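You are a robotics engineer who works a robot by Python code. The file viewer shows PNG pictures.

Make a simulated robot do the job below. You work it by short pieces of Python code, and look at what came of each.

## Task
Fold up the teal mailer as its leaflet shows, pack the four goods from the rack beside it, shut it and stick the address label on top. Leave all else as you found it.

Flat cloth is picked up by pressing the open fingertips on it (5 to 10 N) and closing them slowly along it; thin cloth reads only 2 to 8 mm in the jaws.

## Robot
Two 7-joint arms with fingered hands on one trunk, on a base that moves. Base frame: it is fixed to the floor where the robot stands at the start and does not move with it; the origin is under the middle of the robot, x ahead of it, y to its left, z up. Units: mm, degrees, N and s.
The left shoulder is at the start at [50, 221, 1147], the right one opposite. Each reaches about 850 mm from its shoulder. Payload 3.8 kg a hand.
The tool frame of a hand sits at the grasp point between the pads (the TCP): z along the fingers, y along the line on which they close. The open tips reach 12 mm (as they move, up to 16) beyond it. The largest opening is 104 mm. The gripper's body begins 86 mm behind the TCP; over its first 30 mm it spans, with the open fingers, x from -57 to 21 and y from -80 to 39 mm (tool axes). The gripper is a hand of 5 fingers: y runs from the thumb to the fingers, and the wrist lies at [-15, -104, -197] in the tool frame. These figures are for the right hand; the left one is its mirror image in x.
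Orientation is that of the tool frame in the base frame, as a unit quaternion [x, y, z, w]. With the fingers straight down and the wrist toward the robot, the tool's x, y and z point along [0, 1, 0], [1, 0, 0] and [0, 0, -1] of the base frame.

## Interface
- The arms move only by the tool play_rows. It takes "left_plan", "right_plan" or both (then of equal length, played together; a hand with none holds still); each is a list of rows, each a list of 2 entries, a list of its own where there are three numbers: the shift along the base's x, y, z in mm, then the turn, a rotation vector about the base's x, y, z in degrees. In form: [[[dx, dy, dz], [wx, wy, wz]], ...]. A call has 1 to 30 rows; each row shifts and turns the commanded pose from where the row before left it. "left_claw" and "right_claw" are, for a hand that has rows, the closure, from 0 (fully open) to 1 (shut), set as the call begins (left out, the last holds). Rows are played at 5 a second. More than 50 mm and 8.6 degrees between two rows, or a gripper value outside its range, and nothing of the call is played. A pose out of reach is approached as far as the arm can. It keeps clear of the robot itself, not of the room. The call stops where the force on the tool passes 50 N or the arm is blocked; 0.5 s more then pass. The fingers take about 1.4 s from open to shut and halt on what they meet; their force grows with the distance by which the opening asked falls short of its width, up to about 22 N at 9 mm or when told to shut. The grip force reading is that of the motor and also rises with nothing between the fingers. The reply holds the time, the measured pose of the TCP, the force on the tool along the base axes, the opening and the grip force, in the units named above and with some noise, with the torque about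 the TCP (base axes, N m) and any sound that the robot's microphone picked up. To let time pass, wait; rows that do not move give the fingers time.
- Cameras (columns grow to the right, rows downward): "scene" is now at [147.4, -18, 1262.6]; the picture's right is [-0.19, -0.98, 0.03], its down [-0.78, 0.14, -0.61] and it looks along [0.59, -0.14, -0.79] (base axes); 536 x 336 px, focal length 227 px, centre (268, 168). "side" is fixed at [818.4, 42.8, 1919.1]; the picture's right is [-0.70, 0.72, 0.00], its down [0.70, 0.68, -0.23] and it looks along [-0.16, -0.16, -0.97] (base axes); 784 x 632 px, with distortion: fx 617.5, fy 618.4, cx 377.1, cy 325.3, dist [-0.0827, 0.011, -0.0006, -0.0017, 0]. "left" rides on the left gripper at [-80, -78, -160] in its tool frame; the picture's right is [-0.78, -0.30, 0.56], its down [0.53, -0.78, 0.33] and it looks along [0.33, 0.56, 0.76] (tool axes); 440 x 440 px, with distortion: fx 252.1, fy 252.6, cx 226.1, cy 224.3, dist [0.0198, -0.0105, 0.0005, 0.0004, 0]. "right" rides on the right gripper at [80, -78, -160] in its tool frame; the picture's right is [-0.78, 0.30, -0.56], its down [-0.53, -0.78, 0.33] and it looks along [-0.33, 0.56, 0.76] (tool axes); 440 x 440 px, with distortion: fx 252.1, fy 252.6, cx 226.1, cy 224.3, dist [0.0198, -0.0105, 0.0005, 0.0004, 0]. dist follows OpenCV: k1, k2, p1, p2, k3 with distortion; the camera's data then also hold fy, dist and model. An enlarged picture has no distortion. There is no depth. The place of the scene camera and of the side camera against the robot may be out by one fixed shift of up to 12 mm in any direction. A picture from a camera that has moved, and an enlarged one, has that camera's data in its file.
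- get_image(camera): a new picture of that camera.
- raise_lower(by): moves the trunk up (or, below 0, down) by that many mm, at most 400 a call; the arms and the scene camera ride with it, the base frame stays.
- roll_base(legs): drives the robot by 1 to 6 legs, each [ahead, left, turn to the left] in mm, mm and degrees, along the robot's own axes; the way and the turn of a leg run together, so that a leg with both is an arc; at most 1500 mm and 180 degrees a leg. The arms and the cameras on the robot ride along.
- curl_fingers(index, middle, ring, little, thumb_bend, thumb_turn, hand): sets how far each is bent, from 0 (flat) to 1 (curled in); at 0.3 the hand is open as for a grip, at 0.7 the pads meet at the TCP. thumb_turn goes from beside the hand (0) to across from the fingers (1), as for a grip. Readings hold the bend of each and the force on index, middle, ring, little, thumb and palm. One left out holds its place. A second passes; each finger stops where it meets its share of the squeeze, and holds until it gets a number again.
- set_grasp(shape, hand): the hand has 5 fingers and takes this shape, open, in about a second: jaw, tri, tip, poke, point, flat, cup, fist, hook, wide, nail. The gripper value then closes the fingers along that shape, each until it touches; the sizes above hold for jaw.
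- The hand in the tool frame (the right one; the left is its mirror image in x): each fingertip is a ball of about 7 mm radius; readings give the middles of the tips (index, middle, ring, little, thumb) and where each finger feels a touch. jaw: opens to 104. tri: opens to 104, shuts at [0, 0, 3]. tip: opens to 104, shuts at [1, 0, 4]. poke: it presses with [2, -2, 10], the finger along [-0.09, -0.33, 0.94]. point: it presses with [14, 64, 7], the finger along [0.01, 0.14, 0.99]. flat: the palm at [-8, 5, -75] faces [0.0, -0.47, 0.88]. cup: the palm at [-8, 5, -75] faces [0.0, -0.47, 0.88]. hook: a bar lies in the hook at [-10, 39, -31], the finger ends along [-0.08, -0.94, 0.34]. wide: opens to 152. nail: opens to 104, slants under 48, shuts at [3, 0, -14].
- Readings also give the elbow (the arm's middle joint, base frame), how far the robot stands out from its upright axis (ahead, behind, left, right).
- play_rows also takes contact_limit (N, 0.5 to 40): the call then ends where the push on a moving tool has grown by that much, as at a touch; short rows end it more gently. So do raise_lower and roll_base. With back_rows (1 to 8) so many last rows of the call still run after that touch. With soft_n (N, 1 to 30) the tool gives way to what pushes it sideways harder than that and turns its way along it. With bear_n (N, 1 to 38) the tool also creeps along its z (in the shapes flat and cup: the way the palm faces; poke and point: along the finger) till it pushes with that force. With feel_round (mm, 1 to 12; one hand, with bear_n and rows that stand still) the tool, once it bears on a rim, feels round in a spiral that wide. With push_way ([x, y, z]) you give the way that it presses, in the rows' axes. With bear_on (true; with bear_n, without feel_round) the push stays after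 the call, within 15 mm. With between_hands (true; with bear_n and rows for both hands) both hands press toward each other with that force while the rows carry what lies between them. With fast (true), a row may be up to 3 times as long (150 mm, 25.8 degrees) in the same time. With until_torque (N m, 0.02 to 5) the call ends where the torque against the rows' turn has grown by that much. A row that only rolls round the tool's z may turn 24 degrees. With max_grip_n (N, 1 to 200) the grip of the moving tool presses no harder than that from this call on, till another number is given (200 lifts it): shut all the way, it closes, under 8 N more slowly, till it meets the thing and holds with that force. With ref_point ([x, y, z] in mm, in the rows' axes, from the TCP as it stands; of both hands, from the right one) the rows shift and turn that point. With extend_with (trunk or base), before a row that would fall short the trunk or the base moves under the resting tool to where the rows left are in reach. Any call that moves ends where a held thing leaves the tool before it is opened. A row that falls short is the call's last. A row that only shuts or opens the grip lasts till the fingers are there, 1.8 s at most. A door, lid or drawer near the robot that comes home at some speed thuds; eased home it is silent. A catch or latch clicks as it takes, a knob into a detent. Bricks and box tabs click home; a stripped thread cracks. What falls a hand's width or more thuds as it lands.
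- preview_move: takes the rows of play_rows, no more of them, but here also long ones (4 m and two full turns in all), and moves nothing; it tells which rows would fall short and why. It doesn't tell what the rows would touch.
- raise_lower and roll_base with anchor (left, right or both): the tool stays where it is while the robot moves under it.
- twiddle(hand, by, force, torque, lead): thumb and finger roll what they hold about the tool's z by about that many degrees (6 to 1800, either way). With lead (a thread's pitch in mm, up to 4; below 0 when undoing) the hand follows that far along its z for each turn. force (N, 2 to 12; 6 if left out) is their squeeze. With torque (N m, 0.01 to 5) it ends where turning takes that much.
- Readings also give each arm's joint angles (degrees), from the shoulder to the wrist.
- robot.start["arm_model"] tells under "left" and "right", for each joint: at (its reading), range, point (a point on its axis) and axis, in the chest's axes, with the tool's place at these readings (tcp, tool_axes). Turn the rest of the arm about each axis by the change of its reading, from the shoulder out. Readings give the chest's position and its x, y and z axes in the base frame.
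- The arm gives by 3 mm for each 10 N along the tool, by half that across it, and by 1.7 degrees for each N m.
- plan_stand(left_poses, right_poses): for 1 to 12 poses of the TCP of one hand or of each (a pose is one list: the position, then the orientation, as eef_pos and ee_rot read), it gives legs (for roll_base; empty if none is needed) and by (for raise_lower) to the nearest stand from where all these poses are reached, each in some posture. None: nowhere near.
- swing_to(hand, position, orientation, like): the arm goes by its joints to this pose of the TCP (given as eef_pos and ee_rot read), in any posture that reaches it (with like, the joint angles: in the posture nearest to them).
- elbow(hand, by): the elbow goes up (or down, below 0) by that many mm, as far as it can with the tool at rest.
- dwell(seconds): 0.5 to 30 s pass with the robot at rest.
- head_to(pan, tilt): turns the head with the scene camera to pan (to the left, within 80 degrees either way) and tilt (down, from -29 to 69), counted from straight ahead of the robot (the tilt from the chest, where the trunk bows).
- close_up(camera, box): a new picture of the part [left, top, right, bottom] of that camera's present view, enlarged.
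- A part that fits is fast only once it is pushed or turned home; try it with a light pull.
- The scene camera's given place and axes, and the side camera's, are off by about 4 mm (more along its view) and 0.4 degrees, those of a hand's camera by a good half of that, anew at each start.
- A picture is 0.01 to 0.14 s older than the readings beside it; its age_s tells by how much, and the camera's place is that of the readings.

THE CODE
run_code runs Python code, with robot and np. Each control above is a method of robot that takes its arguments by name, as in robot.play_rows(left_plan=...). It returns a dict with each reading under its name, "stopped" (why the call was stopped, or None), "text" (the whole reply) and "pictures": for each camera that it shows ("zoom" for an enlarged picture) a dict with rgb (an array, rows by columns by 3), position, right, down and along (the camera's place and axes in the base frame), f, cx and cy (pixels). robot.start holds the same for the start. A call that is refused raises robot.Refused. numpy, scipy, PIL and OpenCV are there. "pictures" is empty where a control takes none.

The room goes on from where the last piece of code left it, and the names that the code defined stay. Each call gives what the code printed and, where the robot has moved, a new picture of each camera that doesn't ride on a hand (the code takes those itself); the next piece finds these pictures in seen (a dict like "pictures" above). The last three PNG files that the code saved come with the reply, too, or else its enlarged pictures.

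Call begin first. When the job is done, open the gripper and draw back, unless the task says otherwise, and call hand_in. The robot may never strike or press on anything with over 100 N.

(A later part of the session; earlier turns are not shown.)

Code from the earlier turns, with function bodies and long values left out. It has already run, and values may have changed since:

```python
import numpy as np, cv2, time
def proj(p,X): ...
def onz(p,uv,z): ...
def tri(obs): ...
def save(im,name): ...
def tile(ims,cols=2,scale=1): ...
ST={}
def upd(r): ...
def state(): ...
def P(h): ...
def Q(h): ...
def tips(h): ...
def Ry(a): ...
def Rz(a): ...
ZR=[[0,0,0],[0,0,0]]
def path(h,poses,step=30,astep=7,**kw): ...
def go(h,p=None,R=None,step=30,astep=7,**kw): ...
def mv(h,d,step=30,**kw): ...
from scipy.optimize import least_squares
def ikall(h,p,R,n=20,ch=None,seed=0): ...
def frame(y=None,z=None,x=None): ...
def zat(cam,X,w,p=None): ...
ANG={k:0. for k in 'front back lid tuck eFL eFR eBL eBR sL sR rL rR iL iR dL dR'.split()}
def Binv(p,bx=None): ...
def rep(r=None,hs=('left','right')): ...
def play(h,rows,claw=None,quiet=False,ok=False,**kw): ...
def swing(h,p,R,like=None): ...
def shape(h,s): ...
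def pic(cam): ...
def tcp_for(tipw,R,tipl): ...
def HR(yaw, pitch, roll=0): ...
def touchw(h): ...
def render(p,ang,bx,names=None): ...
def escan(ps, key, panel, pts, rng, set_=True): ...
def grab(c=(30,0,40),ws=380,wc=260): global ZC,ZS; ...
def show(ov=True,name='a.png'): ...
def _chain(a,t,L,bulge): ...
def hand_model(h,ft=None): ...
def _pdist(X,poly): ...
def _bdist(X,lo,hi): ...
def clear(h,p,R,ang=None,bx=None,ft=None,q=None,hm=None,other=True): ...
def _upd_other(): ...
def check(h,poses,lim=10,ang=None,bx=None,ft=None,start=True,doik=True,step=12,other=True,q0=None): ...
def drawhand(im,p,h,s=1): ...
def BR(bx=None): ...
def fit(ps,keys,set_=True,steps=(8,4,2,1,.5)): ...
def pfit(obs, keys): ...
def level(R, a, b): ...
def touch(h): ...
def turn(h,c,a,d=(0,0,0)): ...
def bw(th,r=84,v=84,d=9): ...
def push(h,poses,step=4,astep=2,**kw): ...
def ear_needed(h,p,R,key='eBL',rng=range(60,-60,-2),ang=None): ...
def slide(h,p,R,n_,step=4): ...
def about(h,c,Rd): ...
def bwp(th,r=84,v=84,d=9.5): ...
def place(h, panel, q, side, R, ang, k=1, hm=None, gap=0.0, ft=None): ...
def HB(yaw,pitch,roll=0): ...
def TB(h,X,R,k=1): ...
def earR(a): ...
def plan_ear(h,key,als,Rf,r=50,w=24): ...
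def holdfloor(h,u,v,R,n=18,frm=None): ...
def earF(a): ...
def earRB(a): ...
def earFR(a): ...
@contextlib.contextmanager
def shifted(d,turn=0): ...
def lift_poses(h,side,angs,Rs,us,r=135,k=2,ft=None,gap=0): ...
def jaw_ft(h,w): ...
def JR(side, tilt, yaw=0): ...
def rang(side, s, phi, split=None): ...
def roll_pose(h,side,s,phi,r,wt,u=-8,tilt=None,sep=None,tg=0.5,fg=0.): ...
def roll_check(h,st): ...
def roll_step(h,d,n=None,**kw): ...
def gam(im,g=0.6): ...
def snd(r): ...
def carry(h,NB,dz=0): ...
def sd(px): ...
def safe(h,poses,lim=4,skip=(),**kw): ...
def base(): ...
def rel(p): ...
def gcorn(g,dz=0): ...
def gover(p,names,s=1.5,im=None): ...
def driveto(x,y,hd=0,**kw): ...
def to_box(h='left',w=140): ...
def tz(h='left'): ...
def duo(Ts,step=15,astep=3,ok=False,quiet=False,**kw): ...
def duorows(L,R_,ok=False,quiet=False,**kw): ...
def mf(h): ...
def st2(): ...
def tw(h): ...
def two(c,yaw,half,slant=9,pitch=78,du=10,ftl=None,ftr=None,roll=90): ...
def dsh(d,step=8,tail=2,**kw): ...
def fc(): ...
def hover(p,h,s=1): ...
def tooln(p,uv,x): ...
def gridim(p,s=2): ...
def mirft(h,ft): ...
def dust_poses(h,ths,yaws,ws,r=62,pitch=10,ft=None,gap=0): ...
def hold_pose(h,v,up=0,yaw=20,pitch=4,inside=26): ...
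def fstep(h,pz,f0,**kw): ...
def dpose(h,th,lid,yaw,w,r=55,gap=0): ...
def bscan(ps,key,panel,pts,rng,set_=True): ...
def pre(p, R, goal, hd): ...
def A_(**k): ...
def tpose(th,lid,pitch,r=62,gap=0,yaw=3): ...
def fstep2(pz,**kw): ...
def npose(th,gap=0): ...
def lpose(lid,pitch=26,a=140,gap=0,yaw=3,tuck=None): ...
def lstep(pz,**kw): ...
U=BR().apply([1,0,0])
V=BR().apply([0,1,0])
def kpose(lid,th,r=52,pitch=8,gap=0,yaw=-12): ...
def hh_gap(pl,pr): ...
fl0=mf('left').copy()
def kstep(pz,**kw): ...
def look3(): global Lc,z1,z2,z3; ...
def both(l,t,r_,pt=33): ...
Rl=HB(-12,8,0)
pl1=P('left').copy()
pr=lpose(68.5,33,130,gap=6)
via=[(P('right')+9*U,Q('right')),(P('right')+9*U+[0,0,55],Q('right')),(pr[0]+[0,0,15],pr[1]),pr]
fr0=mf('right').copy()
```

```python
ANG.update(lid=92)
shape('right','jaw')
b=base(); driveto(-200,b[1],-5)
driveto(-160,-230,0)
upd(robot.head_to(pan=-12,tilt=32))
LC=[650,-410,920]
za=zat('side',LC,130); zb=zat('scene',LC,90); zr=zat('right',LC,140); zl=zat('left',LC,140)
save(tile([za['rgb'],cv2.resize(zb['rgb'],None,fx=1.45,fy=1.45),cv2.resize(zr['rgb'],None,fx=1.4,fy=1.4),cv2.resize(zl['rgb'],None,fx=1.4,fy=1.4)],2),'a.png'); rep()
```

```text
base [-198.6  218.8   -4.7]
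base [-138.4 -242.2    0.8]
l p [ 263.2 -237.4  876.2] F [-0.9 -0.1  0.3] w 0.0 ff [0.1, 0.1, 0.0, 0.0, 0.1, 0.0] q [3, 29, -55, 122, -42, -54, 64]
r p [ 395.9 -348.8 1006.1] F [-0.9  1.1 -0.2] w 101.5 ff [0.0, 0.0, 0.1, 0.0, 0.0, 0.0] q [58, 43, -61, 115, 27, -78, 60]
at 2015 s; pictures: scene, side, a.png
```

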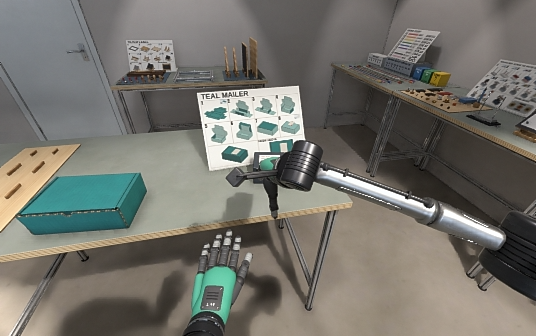

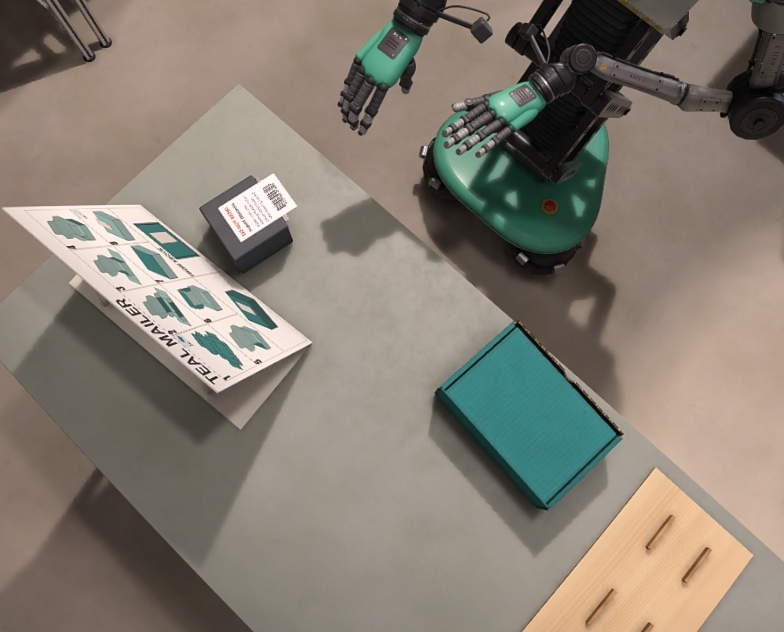

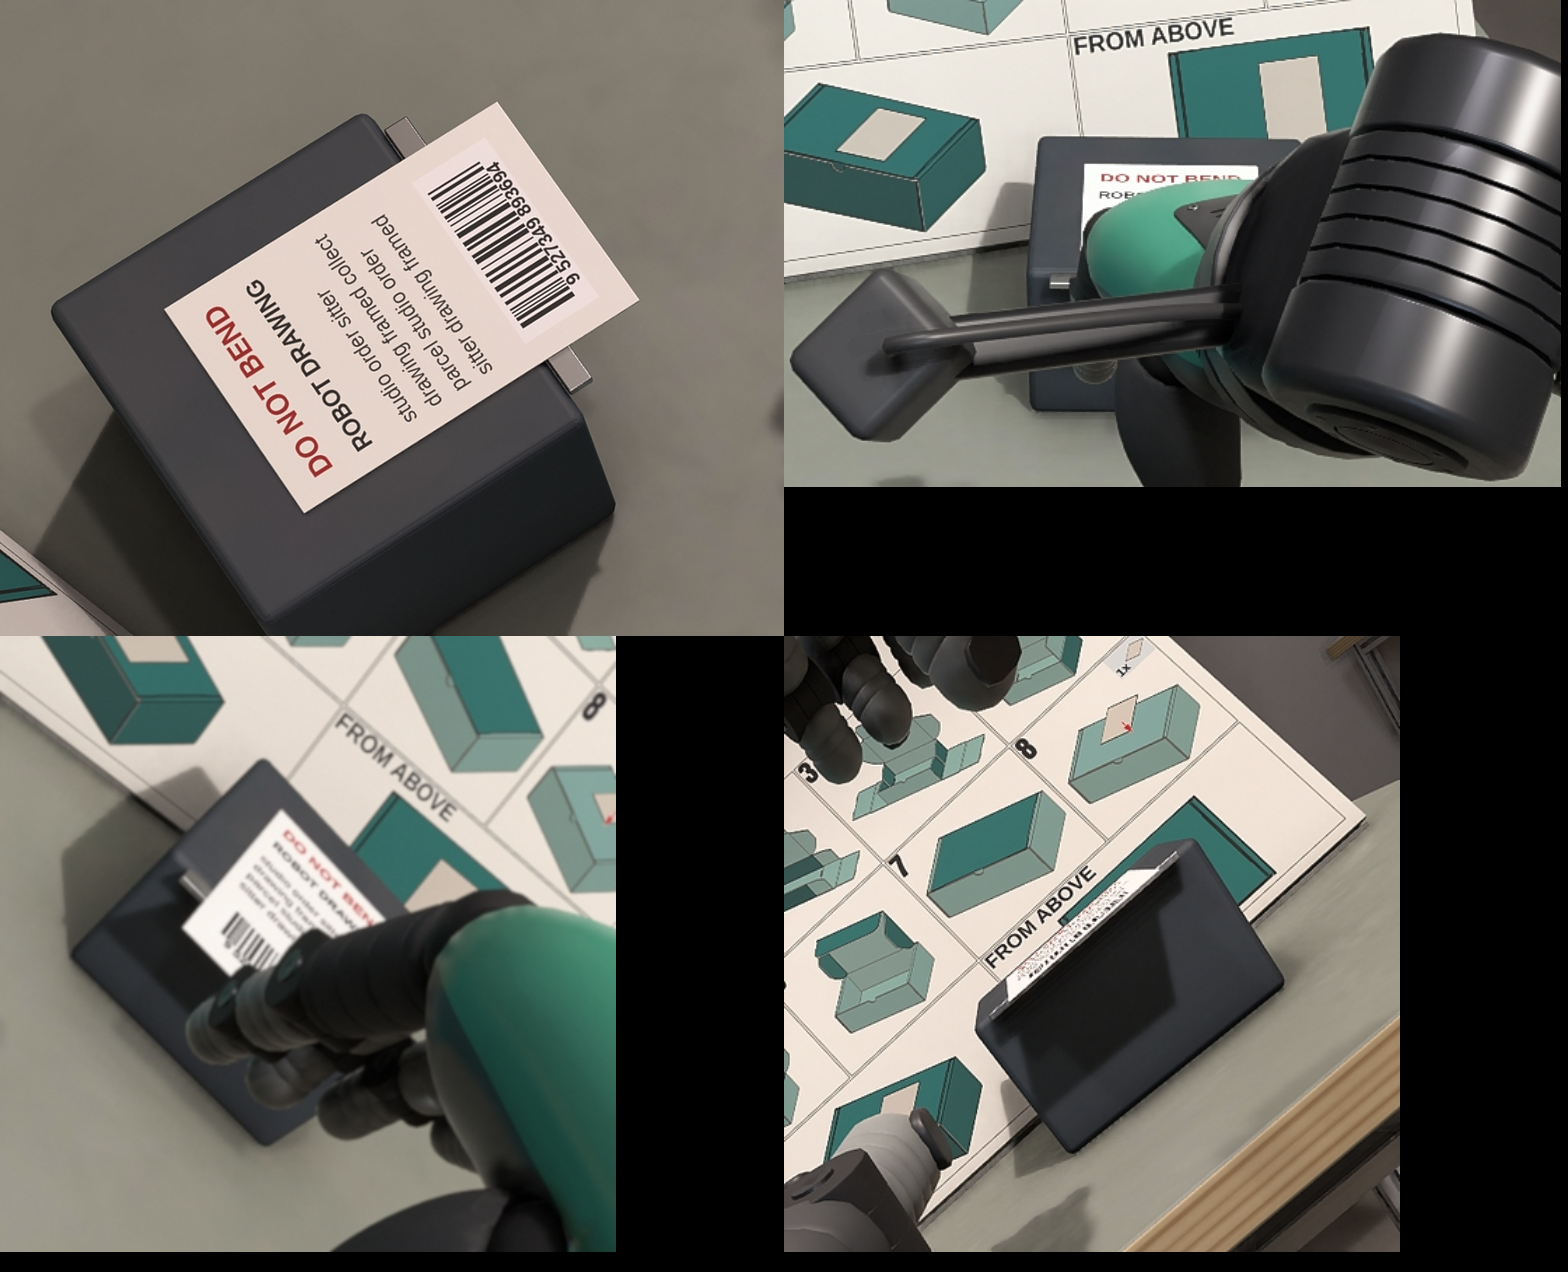

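```python
a=lambda x,y,s=1,ox=0,oy=0:np.array([(x-ox+.5)/s-.5,(y-oy+.5)/s-.5])
print('FL',tri([(za,a(639,300)),(zr,a(182,930,1.4,0,636)),(zl,a(1005,1001,1.4,784,636))]))
print('FR',tri([(za,a(498,102)),(zl,a(1160,870,1.4,784,636))]))
print('BL',tri([(za,a(305,513)),(zr,a(282,810,1.4,0,636)),(zb,a(1084,164,1.45,784))]))
print('BR',tri([(za,a(164,309)),(zb,a(1258,166,1.45,784))]))
for z_ in (919,921,923):
    C=onz(za,[(639,300),(498,102),(164,309),(305,513)],z_); print(z_,C.round(1).tolist(),[round(float(np.linalg.norm(C[i]-C[i-1])),1) for i in range(4)])
print('lip',onz(za,[(592,380),(405,117),(573,392),(385,128)],919).round(1).tolist())
print('body',onz(za,[(580,412),(365,113),(51,312),(266,622)],919).round(1).tolist())
```

```text
FL (array([ 596.8, -356.9,  928.6]), [3.2, 3.5, 2.4])
FR (array([ 583.7, -433. ,  930. ]), [0.7, 0.7])
BL (array([ 709.7, -380.9,  925.8]), [1.9, 3.3, 1.5])
BR (array([ 695. , -457.9,  925.6]), [0.3, 0.3])
919 [[595.8, -364.0, 919.0], [580.9, -439.0, 919.0], [694.2, -461.5, 919.0], [708.7, -385.8, 919.0]] [115.0, 76.6, 115.5, 77.1]
921 [[596.2, -363.1, 921.0], [581.4, -438.1, 921.0], [694.5, -460.5, 921.0], [708.9, -385.0, 921.0]] [114.8, 76.4, 115.3, 76.9]
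923 [[596.7, -362.3, 923.0], [581.8, -437.1, 923.0], [694.7, -459.5, 923.0], [709.1, -384.1, 923.0]] [114.6, 76.2, 115.1, 76.8]
lip [[622.7, -355.9, 919.0], [603.3, -455.3, 919.0], [629.1, -357.2, 919.0], [609.9, -457.0, 919.0]]
body [[632.0, -351.2, 919.0], [610.7, -464.7, 919.0], [717.8, -484.5, 919.0], [739.0, -369.7, 919.0]]
at 2015 s; pictures: none, as the robot has not moved
```

```python
LY=-11.1; LA=Rz(LY).apply([1,0,0]); LS=Rz(LY).apply([0,1,0]); LF=np.array([589.1,-400.,922.])
def RUP(yaw,tilt=0): return Rz(yaw)*Ry(tilt)*frame(y=[0,0,-1],z=[1,0,0])
def RDN(yaw,tilt=0): return Rz(yaw)*Ry(tilt)*frame(y=[0,0,1],z=[1,0,0])
pk=LF+9*LA
for hh,by in (('right',-200),('left',-600)):
  for gx,dz in ((-20,0),(-20,-100),(60,0)):
    with shifted([gx-base()[0],by-base()[1],dz]):
        print(hh,'base',gx,by,dz)
        for nm_,R in (('up',RUP(LY)),('up20',RUP(LY,20)),('dn15',RDN(LY,15))):
            for m,q,pts in ikall(hh,pk,R,n=10)[:2]: print('   ',nm_,round(m),np.round(q).astype(int).tolist(),pts[3].round())
  break
```

```text
right base -20 -200 0
    up 48 [38, 36, -56, 96, 0, -65, -110] [ 169. -575. 1048.]
    up 48 [33, 33, -48, 96, -3, -65, -116] [ 156. -562. 1029.]
    up20 40 [51, 37, -59, 92, 29, -75, -120] [ 207. -576. 1087.]
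    up20 37 [45, 33, -51, 92, 25, -78, -125] [ 197. -563. 1064.]
    dn15 44 [29, 30, -59, 75, -88, -65, 128] [ 139. -549. 1011.]
    dn15 28 [58, 34, -105, 75, -57, -87, 134] [ 217. -562. 1087.]
right base -20 -200 -100
    up 38 [48, 41, -55, 106, 11, -76, -114] [ 191. -594.  986.]
    up 38 [43, 38, -49, 106, 8, -77, -118] [ 184. -584.  969.]
    up20 30 [63, 40, -60, 98, 39, -85, -120] [ 226. -590. 1034.]
    up20 28 [58, 37, -53, 98, 35, -87, -124] [ 222. -580. 1014.]
    dn15 49 [26, 36, -49, 95, -78, -59, 111] [ 127. -578.  922.]
    dn15 38 [10, 15, -21, 95, -102, -36, 111] [  74. -491.  864.]
right base 60 -200 0
    up 31 [31, 45, -58, 113, -4, -72, -103] [ 211. -612. 1052.]
    up 31 [20, 38, -45, 113, -9, -71, -113] [ 182. -589. 1018.]
    up20 33 [45, 46, -61, 111, 27, -80, -111] [ 249. -616. 1087.]
    up20 33 [41, 45, -57, 111, 25, -81, -113] [ 243. -611. 1077.]
    dn15 44 [17, 38, -57, 92, -89, -71, 122] [ 166. -583. 1008.]
    dn15 39 [-3, 16, -23, 92, -121, -47, 130] [  88. -496.  958.]
at 2015 s; pictures: none, as the robot has not moved
```

```python
RLp=HR(-45,30,0)
pl=(tcp_for(rel([500,190,1040]),RLp,ST['left_fingertips'][1]),RLp)
check('left',[pl],lim=40)
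go('left',*pl,step=30,astep=5)
b=base(); driveto(-180,-200,0)
GOAL=np.array([-20,-200.])
p_,R_=pre(pk-50*LA+[0,0,0],RUP(LY),GOAL,0); print(p_)
swing('right',p_+[0,0,60],R_,like=[38,36,-56,100,0,-68,-110])
for s_ in ('tip','tri','jaw'):
    shape('right',s_); play('right',[ZR]*6,claw=0.97,quiet=True); print(s_,ST['right_grip_width'],ST['right_fingertips'])
    play('right',[ZR]*4,claw=0.72,quiet=True); print(s_,ST['right_grip_width'],ST['right_fingertips'])
```

```text
0 [ 281.   19. 1001.] q [31, 93, -41, 123, 104, -32, -26] err 0 marg 8 
l p [278.6  16.8 998.8] F [0.4 0.2 0.4] w 0.0 ff [0.1, 0.1, 0.0, 0.0, 0.1, 0.1] q [30, 93, -41, 124, 104, -32, -26]
base [-178.7 -201.5   -0.3]
[ 389.2 -396.6  922. ]
r p [ 390.6 -396.7  982. ] F [0.6 0.1 0. ] w 101.5 ff [0.1, 0.0, 0.1, 0.0, 0.0, 0.1] q [38, 42, -55, 112, 3, -77, -110]
tip 1.0 [[1.5, 9.2, 4.7], [-9.1, -4.1, -47.1], [-25.7, -6.2, -54.9], [-36.0, -7.8, -62.1], [0.0, -10.5, 4.3]]
tip 32.4 [[-0.3, 22.5, 3.0], [-9.1, -4.1, -47.1], [-25.7, -6.2, -54.9], [-36.0, -7.8, -62.1], [-0.1, -22.6, 3.4]]
tri 16.6 [[8.7, 32.4, 4.0], [-9.3, 8.4, 4.2], [-25.7, -6.2, -54.9], [-37.6, -8.0, -61.0], [0.3, -8.9, 2.4]]
tri 27.8 [[9.3, 21.3, 3.7], [-8.5, 21.5, 4.1], [-25.7, -6.2, -54.9], [-37.6, -8.0, -61.0], [0.5, -22.2, 3.1]]
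jaw 2.7 [[5.9, 9.3, 3.9], [-11.0, 8.6, 4.0], [-27.1, 9.2, 0.6], [-43.1, 10.0, -12.0], [-0.2, -10.6, 3.3]]
jaw 27.4 [[5.9, 22.1, 4.1], [-10.7, 21.9, 3.6], [-27.6, 21.8, 0.6], [-43.3, 24.0, -11.6], [0.3, -22.9, 3.3]]
at 2046 s; pictures: scene, side
```

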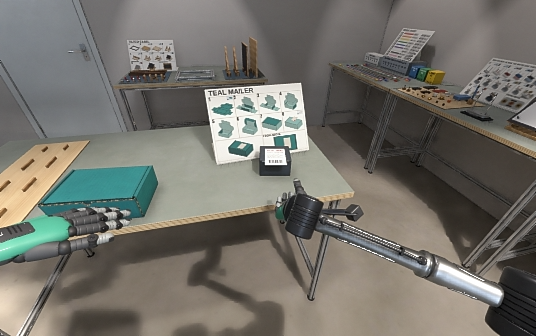

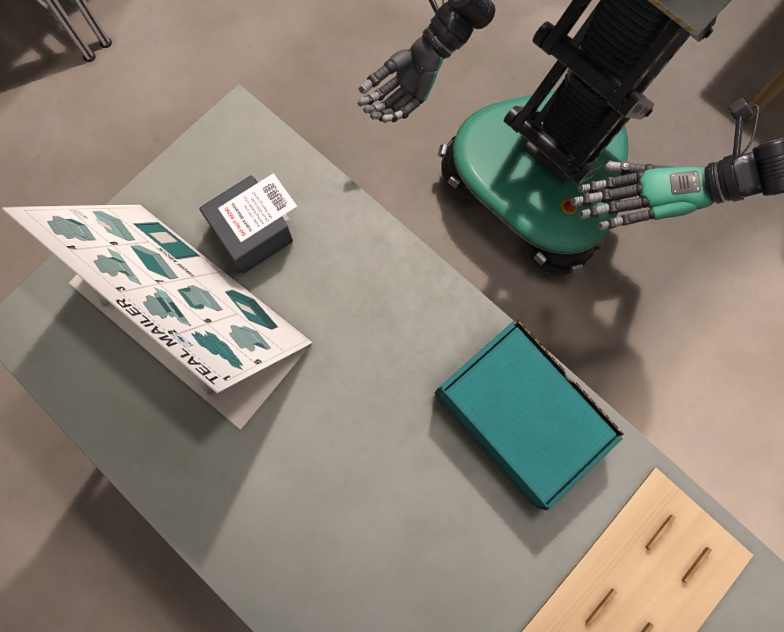

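```python
h='right'
driveto(*GOAL,0)
upd(robot.head_to(pan=-15,tilt=36))
go(h,pk-45*LA,RUP(LY),step=10)
Rc=pic('right'); zr=zat('right',LF+30*LA,170,Rc); za=zat('side',LF+20*LA,140); zb=zat('scene',LF+20*LA,80)
def lab_c(c,yaw,z=None):
    R=Rz(yaw); return np.array(c)+R.apply([[-57.5,38.2,0],[-57.5,-38.2,0],[57.5,-38.2,0],[57.5,38.2,0]])
def draw(p,W,s=1,col=(255,255,0)):
    im=np.ascontiguousarray(cv2.resize(p['rgb'],None,fx=s,fy=s,interpolation=cv2.INTER_CUBIC)); W=np.vstack([W,W[:1]]); pts=np.vstack([np.linspace(W[i],W[i+1],8) for i in range(len(W)-1)]); uv=proj(p,pts)
    for a_,b_ in zip(uv[:-1],uv[1:]): cv2.line(im,tuple(np.round(((a_+.5)*s-.5)*8).astype(int)),tuple(np.round(((b_+.5)*s-.5)*8).astype(int)),col,1,cv2.LINE_AA,3)
    for t in proj(p,tips('right')): cv2.circle(im,(int((t[0]+.5)*s),int((t[1]+.5)*s)),3,(0,255,0),-1)
    return im
LW=lab_c(LF+57.5*LA,LY)
save(tile([draw(za,LW),draw(zb,LW,1.45),draw(zr,LW,1.5),cv2.resize(Rc['rgb'],None,fx=1.5,fy=1.5)],2),'a.png')
```

```text
base [ -19.5 -204.7    0. ]
r p [ 556.  -392.7  921.4] F [ 0.7 -0.1 -0.4] w 27.4 ff [0.0, 0.0, 0.1, 0.0, 0.0, 0.0] q [35, 40, -58, 105, -2, -69, -106]
at 2051 s; pictures: scene, side, a.png
```

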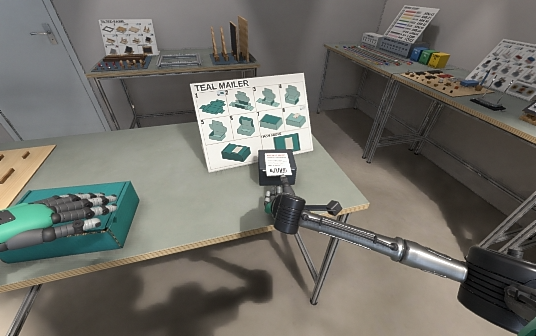

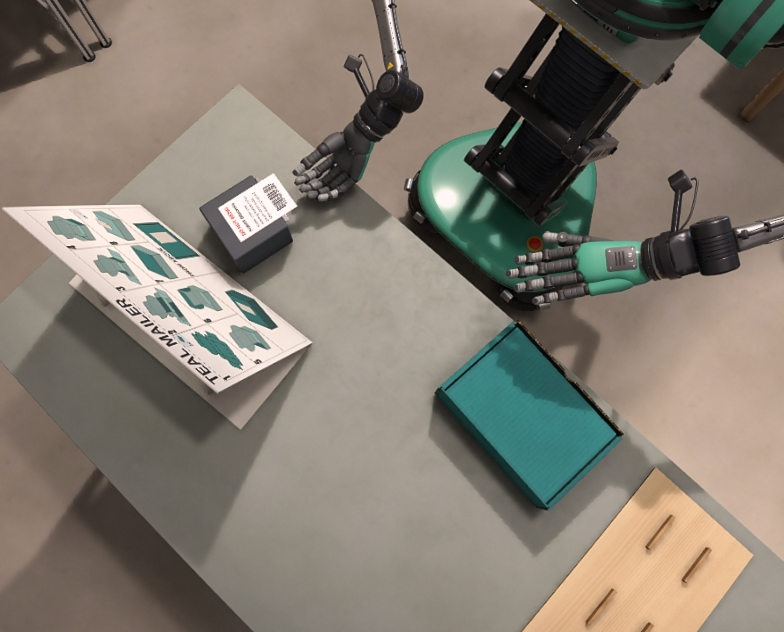

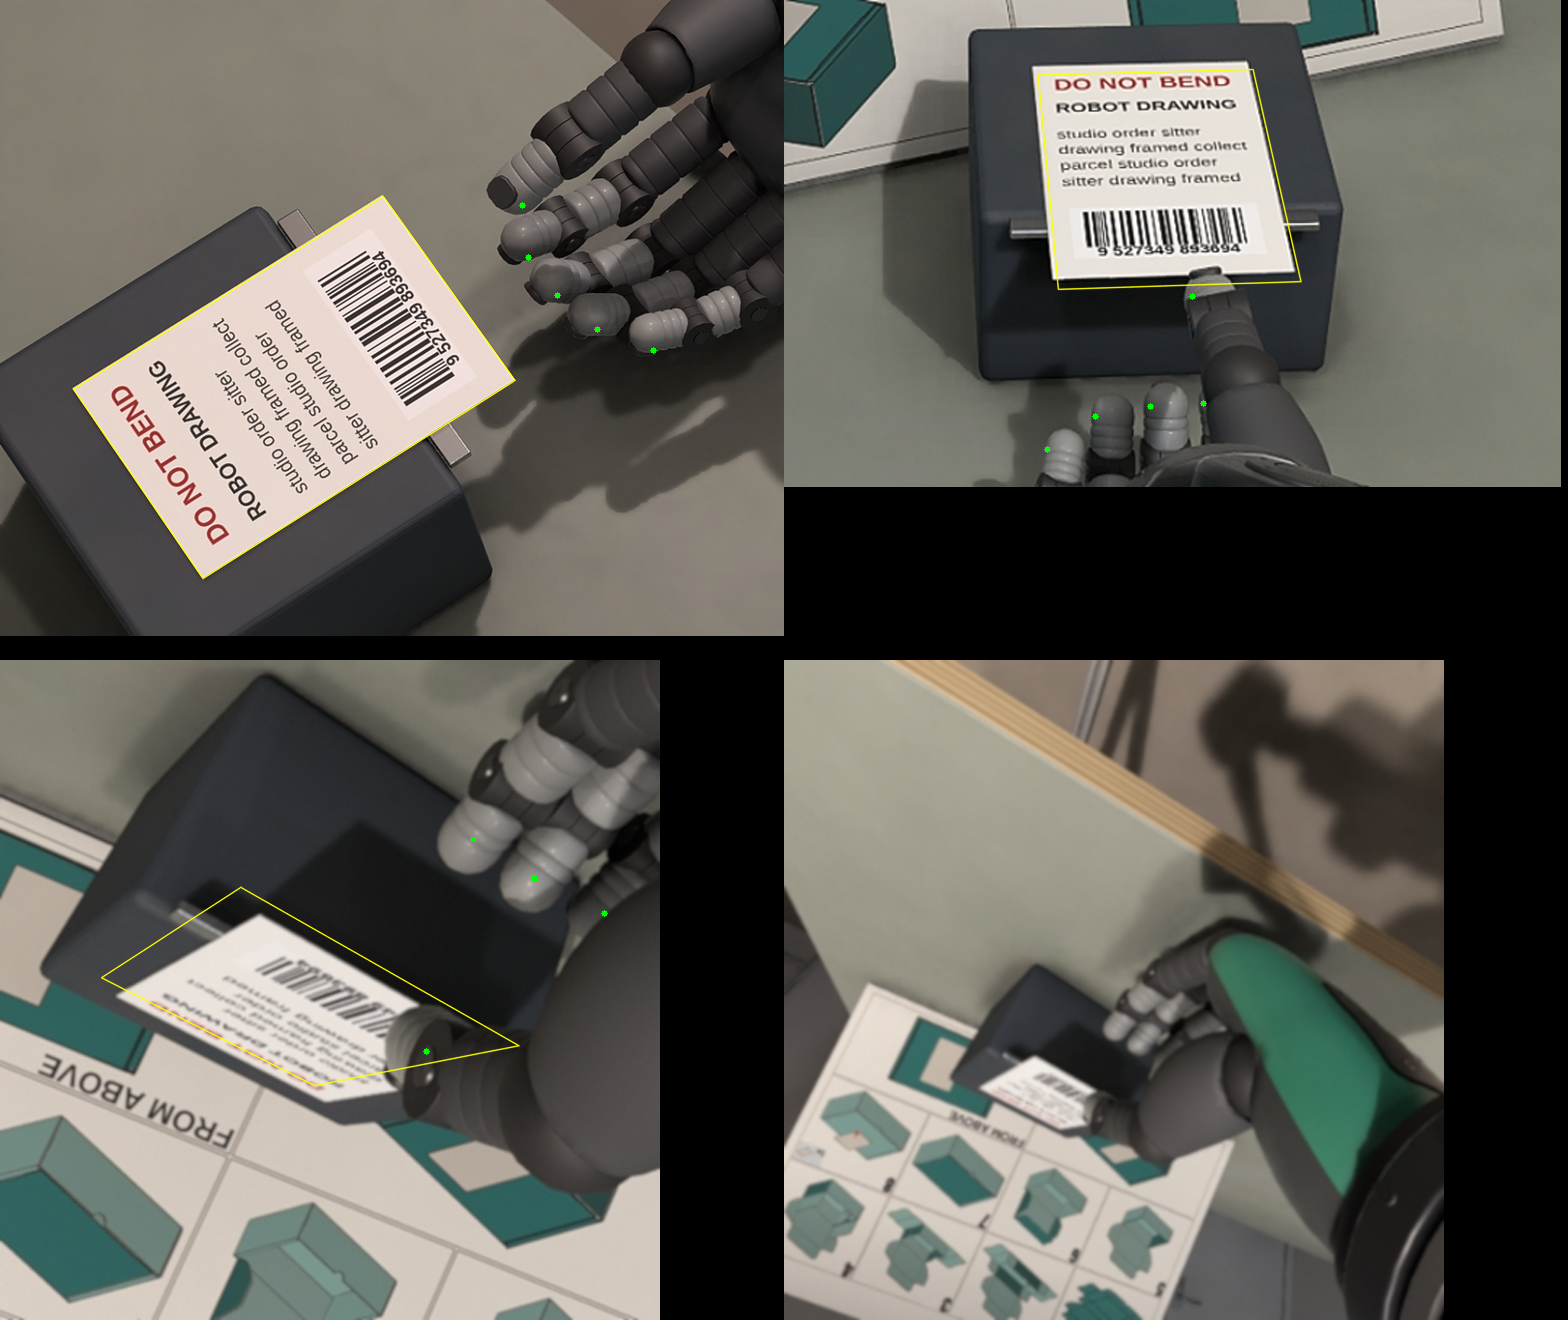

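```python
def lfit(obs,c0,yaw0):
    def f(x):
        W=lab_c(x[:3],x[3]); return np.concatenate([proj(p,[W[k]])[0]-uv for p,k,uv in obs])
    s=least_squares(f,np.r_[c0,yaw0]); print('label',s.x.round(1),'res',s.fun.round(1)); return s.x
o1=[(zr,1,a(259,914,1.5,0,660)),(zr,2,a(117,997,1.5,0,660)),(zr,3,a(329,1103,1.5,0,660))]
x1=lfit(o1,LF+57.5*LA,LY)
mv(h,[0,0,45],step=10,quiet=True); mv(h,-25*LS,step=10,quiet=True)
Rc=pic('right'); zr2=zat('right',LF+40*LA,150,Rc)
save(tile([cv2.resize(zr2['rgb'],None,fx=2,fy=2,interpolation=cv2.INTER_CUBIC),draw(zr2,lab_c(x1[:3],x1[3]),2)],2),'a.png'); print(P(h))
```

```text
label [ 647.1 -404.5  924.9  -10.7] res [ 0.  -0.1  0.   0.2 -0.1 -0. ]
[ 550.2 -417.7  967.5]
at 2054 s; pictures: scene, side, a.png
```

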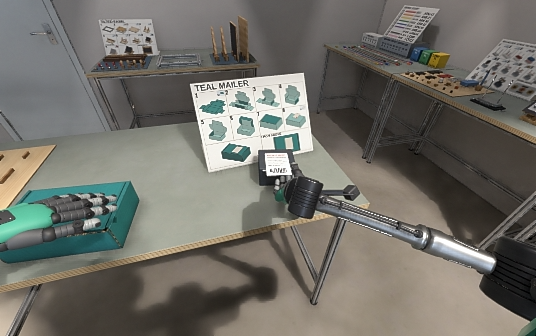

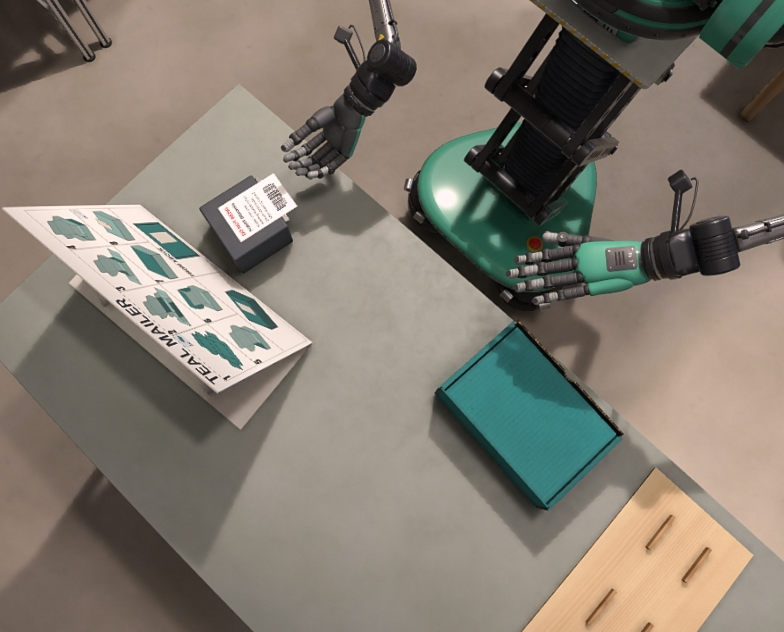

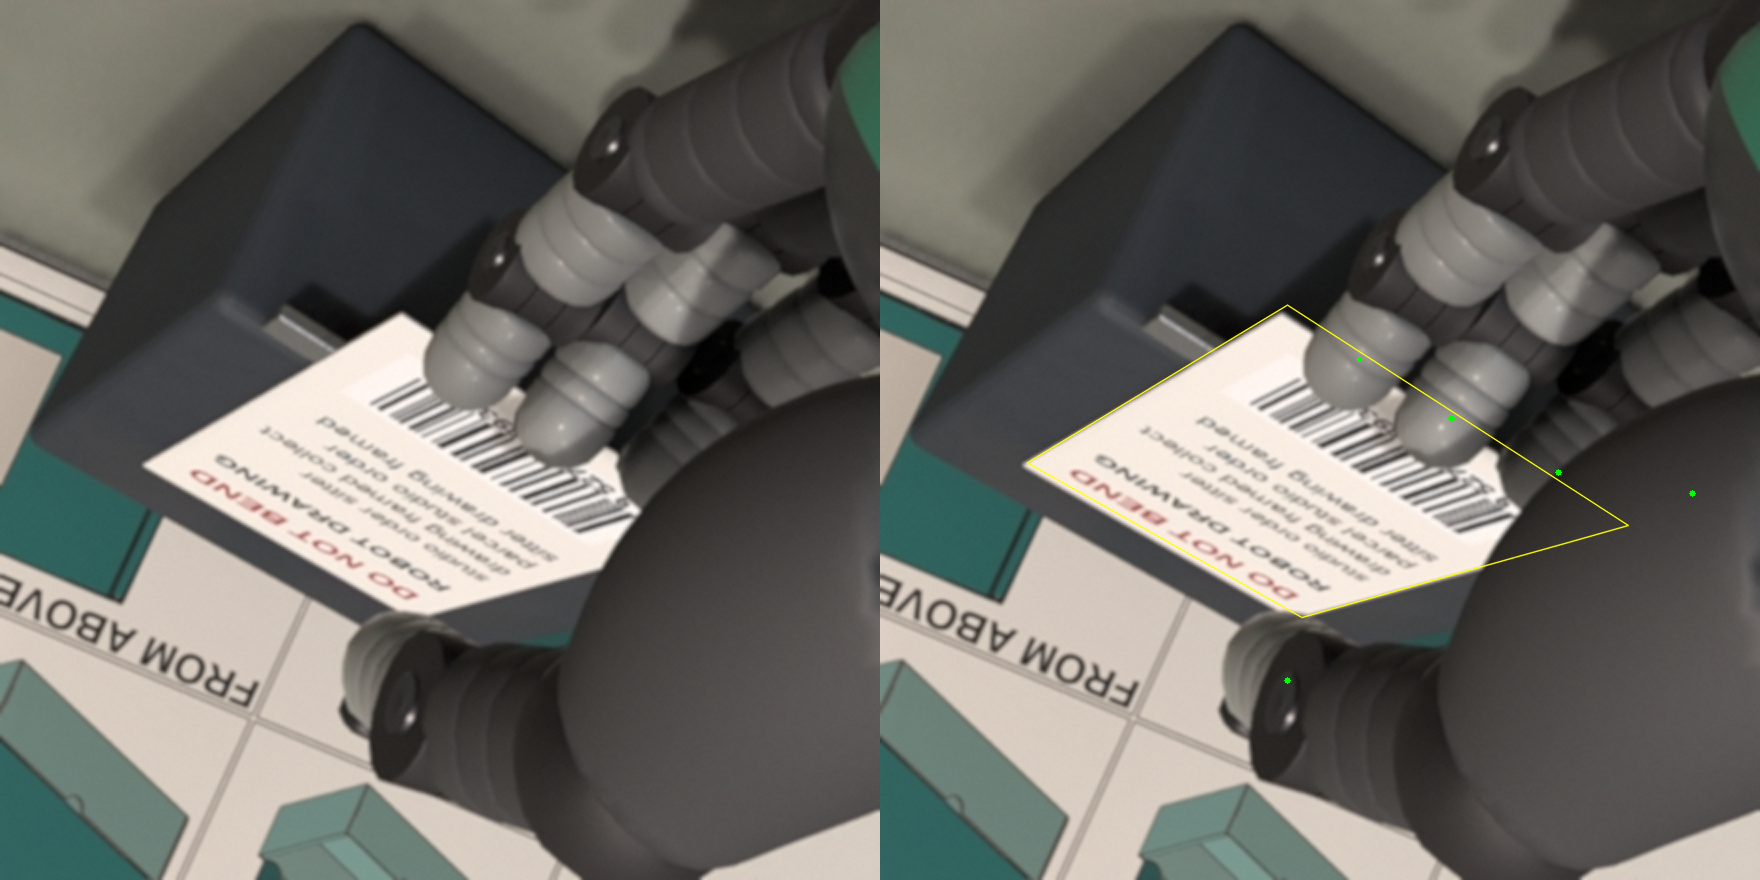

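```python
LY=-10.8; LA=Rz(LY).apply([1,0,0]); LS=Rz(LY).apply([0,1,0]); LF=np.array([591.,-393.8,923.5]); pk=LF+8.5*LA
path(h,[(pk-45*LA,RUP(LY)),(pk-15*LA,RUP(LY))],step=8,quiet=True)
state(); fr0=mf(h).copy()
r=go(h,pk,RUP(LY),step=3,contact_limit=2,ok=True)
def looklab(name='a.png'):
    global za,zb,zr
    c=P(h)+Q(h).apply([0,0,40]); zr=zat('right',c,150); za=zat('side',c,150); zb=zat('scene',c,90)
    save(tile([za['rgb'],cv2.resize(zb['rgb'],None,fx=1.45,fy=1.45),cv2.resize(zr['rgb'],None,fx=1.45,fy=1.45)],2),name)
looklab()
```

```text
r p [ 599.5 -394.8  923.3] F [-0.5 -0.8  1. ] w 27.4 ff [0.1, 0.1, 0.1, 0.0, 0.0, 0.0] q [40, 35, -58, 95, 1, -65, -110]
at 2059 s; pictures: scene, side, a.png
```

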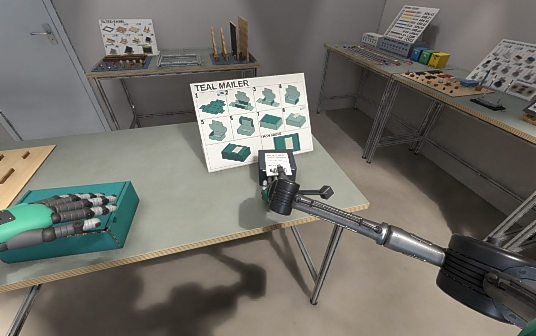

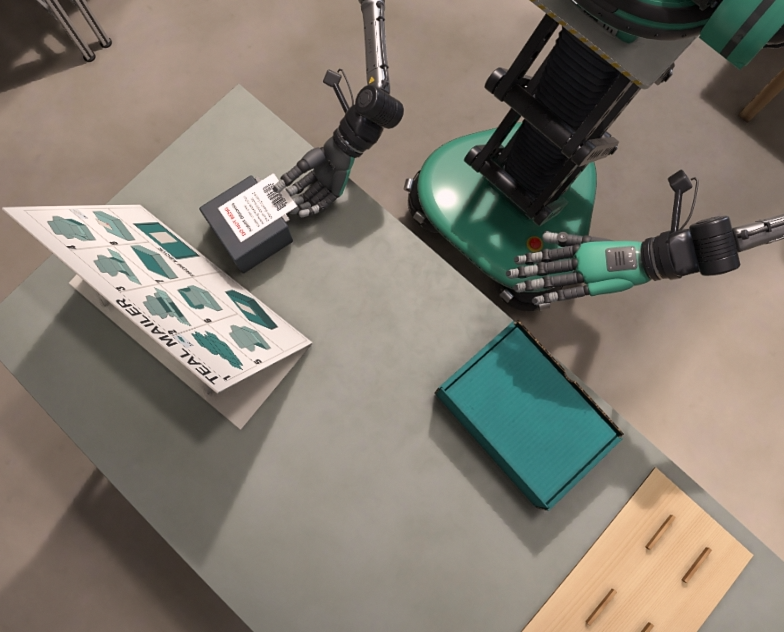

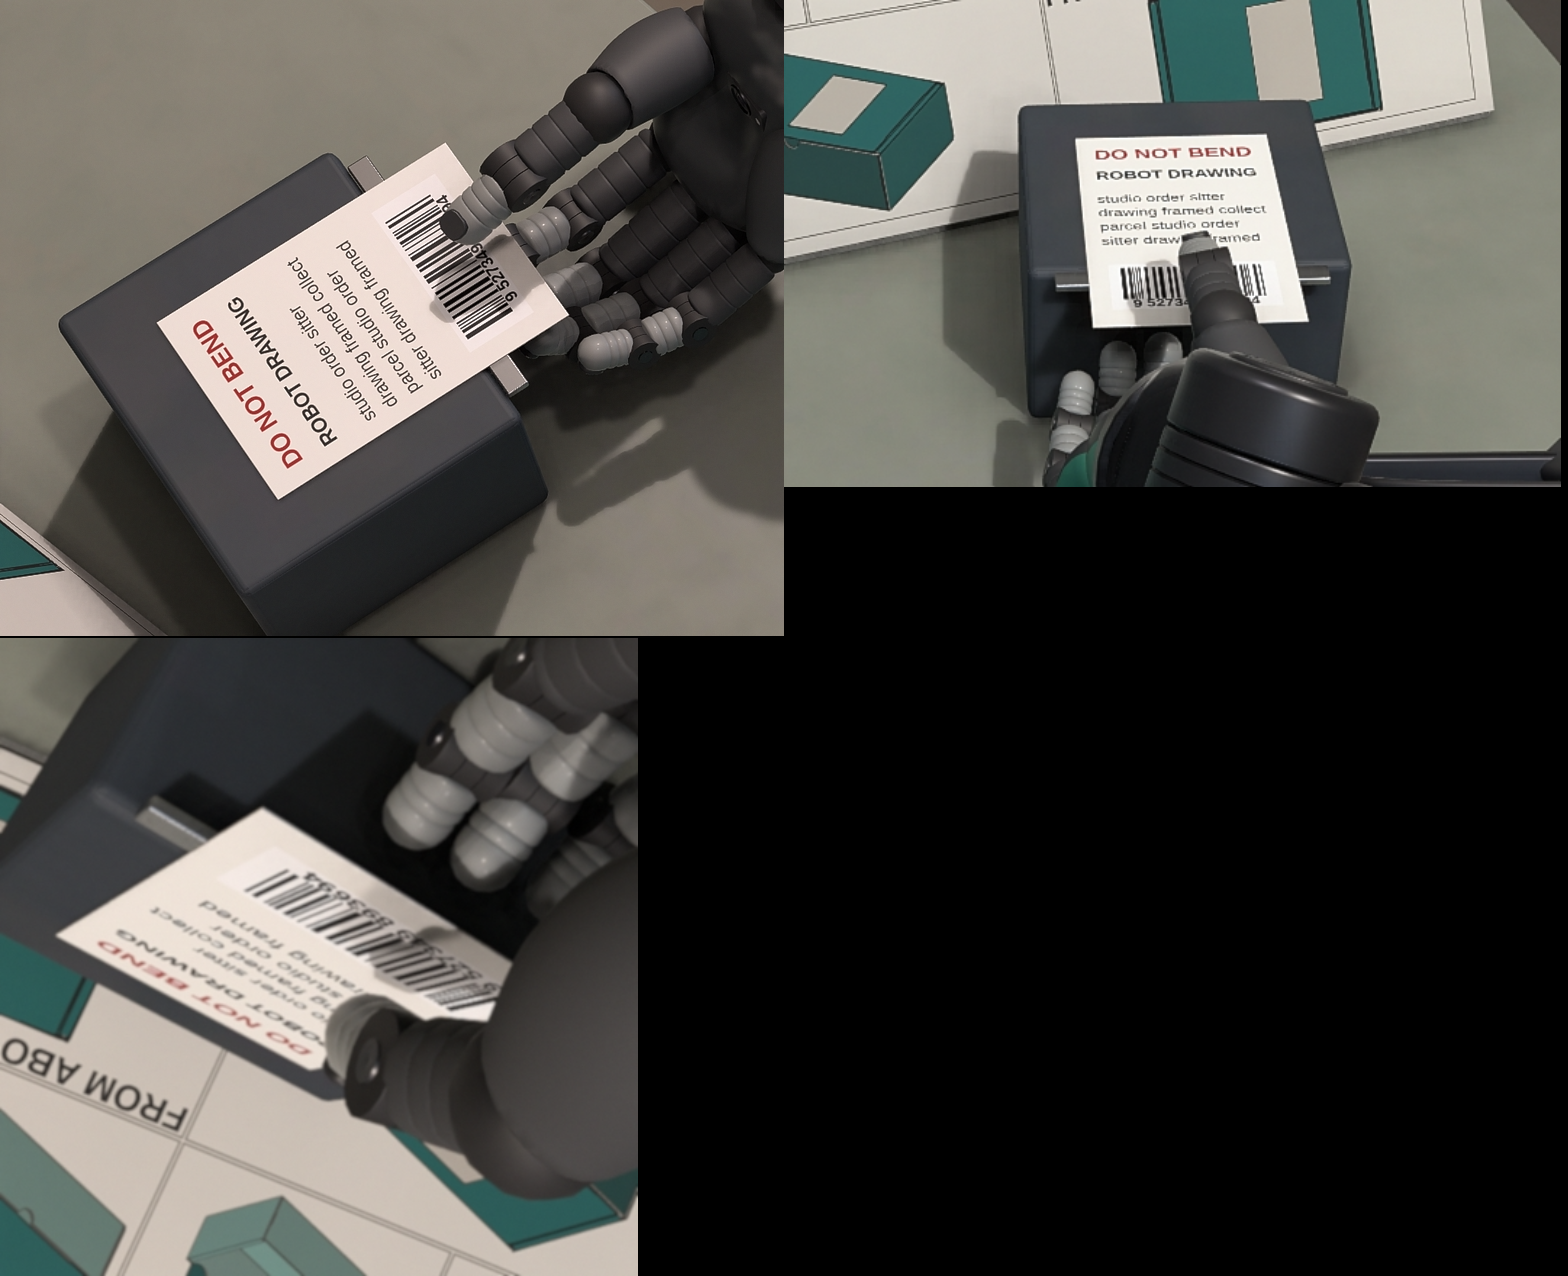

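```python
go(h,pk+1.5*LA,RUP(LY),step=1.5,quiet=True)
play(h,[ZR]*5,claw=0.9,max_grip_n=7,ok=True)
r=play(h,[ZR]*10,claw=1.0,max_grip_n=7,ok=True)
state(); print(mf(h)-fr0,ST['right_finger forces'],ST['right_fingertips'],ST['right_grip_width'],ST.get('right_moment'))
looklab()
```

```text
r p [ 601.8 -395.2  925. ] F [0.4 0.4 0. ] w 9.6 ff [0.0, 0.0, 0.0, 0.0, 0.0, 0.0] q [40, 35, -58, 95, 1, -65, -110]
r p [ 602.4 -395.1  925.6] F [-0.6 -0.9  2.2] w 0.0 ff [2.4, 0.8, 1.4, 0.0, 7.1, 0.0] q [40, 35, -58, 95, 1, -64, -110]
[ 0.2 -0.6  2.7] [2.4, 0.8, 1.4, 0.0, 7.1, 0.0] [[5.6, 5.2, 4.1], [-11.3, 5.5, 3.3], [-27.7, 5.1, 0.3], [-42.8, 4.0, -11.7], [-0.6, -5.8, 3.1]] 0.0 [-0.03, 0.0, 0.0]
at 2064 s; pictures: scene, side, a.png
```

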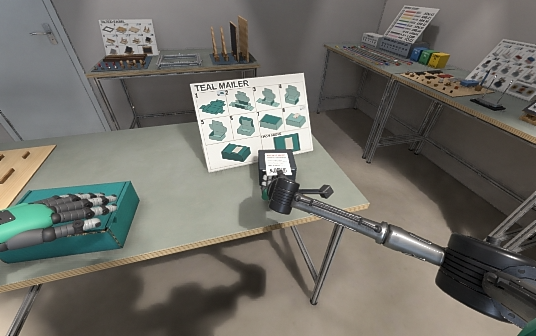

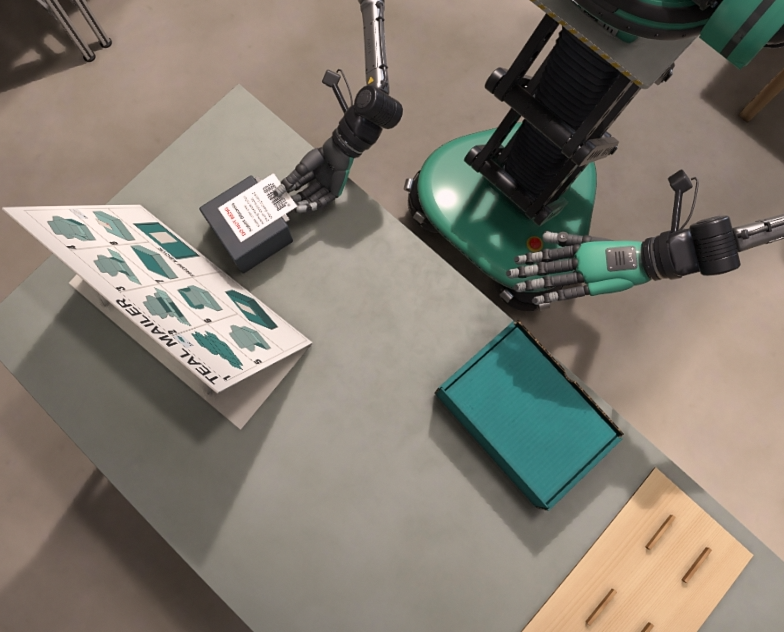

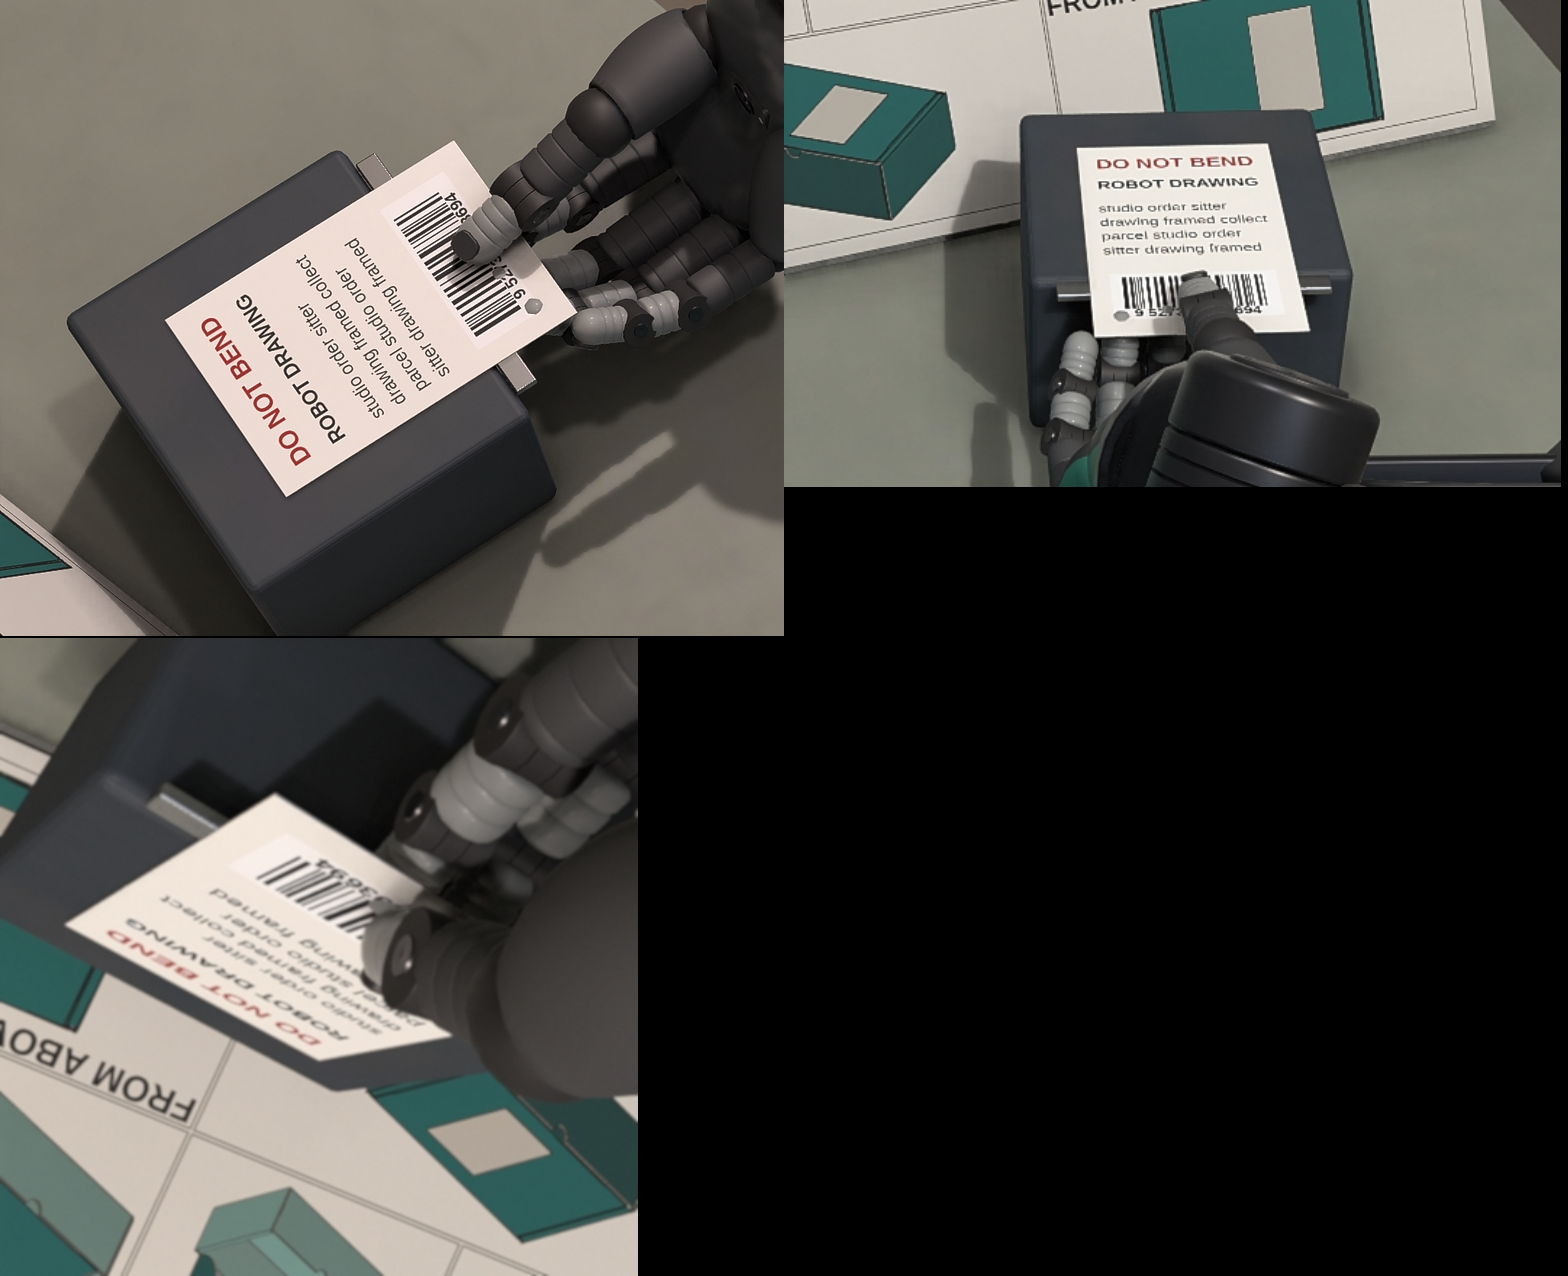

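```python
p0=P(h).copy()
for k in range(1,6):
    r=play(h,[[[0,0,1.2],[0,0,0]]],ok=True,quiet=True); state()
    print(k,r['stopped'],(P(h)-p0).round(1),mf(h)-fr0,ST['right_finger forces'],ST['right_moment'])
    if np.linalg.norm(mf(h)-fr0)>7: break
looklab()
```

```text
1 None [ 0.  -0.1  0.1] [ 0.  -0.3  2.6] [2.4, 1.0, 1.4, 0.0, 6.8, 0.0] [-0.02, -0.01, 0.0]
2 None [-0.4 -0.4 -0.2] [0.2 0.2 0.8] [3.3, 1.1, 1.2, 0.0, 6.0, 0.0] [-0.02, 0.0, 0.02]
3 None [-0.7  0.1 -0.1] [-0.1  0.2  0.6] [3.3, 0.9, 1.1, 0.0, 6.0, 0.1] [-0.02, 0.03, 0.05]
4 None [-1.3  0.4  2.7] [ 0.1 -0.2  0.6] [3.7, 1.7, 0.6, 0.1, 5.8, 0.0] [0.01, 0.01, 0.03]
5 None [-1.  -0.4  2.1] [ 0.6 -0.   0.6] [3.8, 1.7, 0.4, 0.0, 5.8, 0.0] [-0.01, 0.01, 0.0]
at 2069 s; pictures: scene, side, a.png
```

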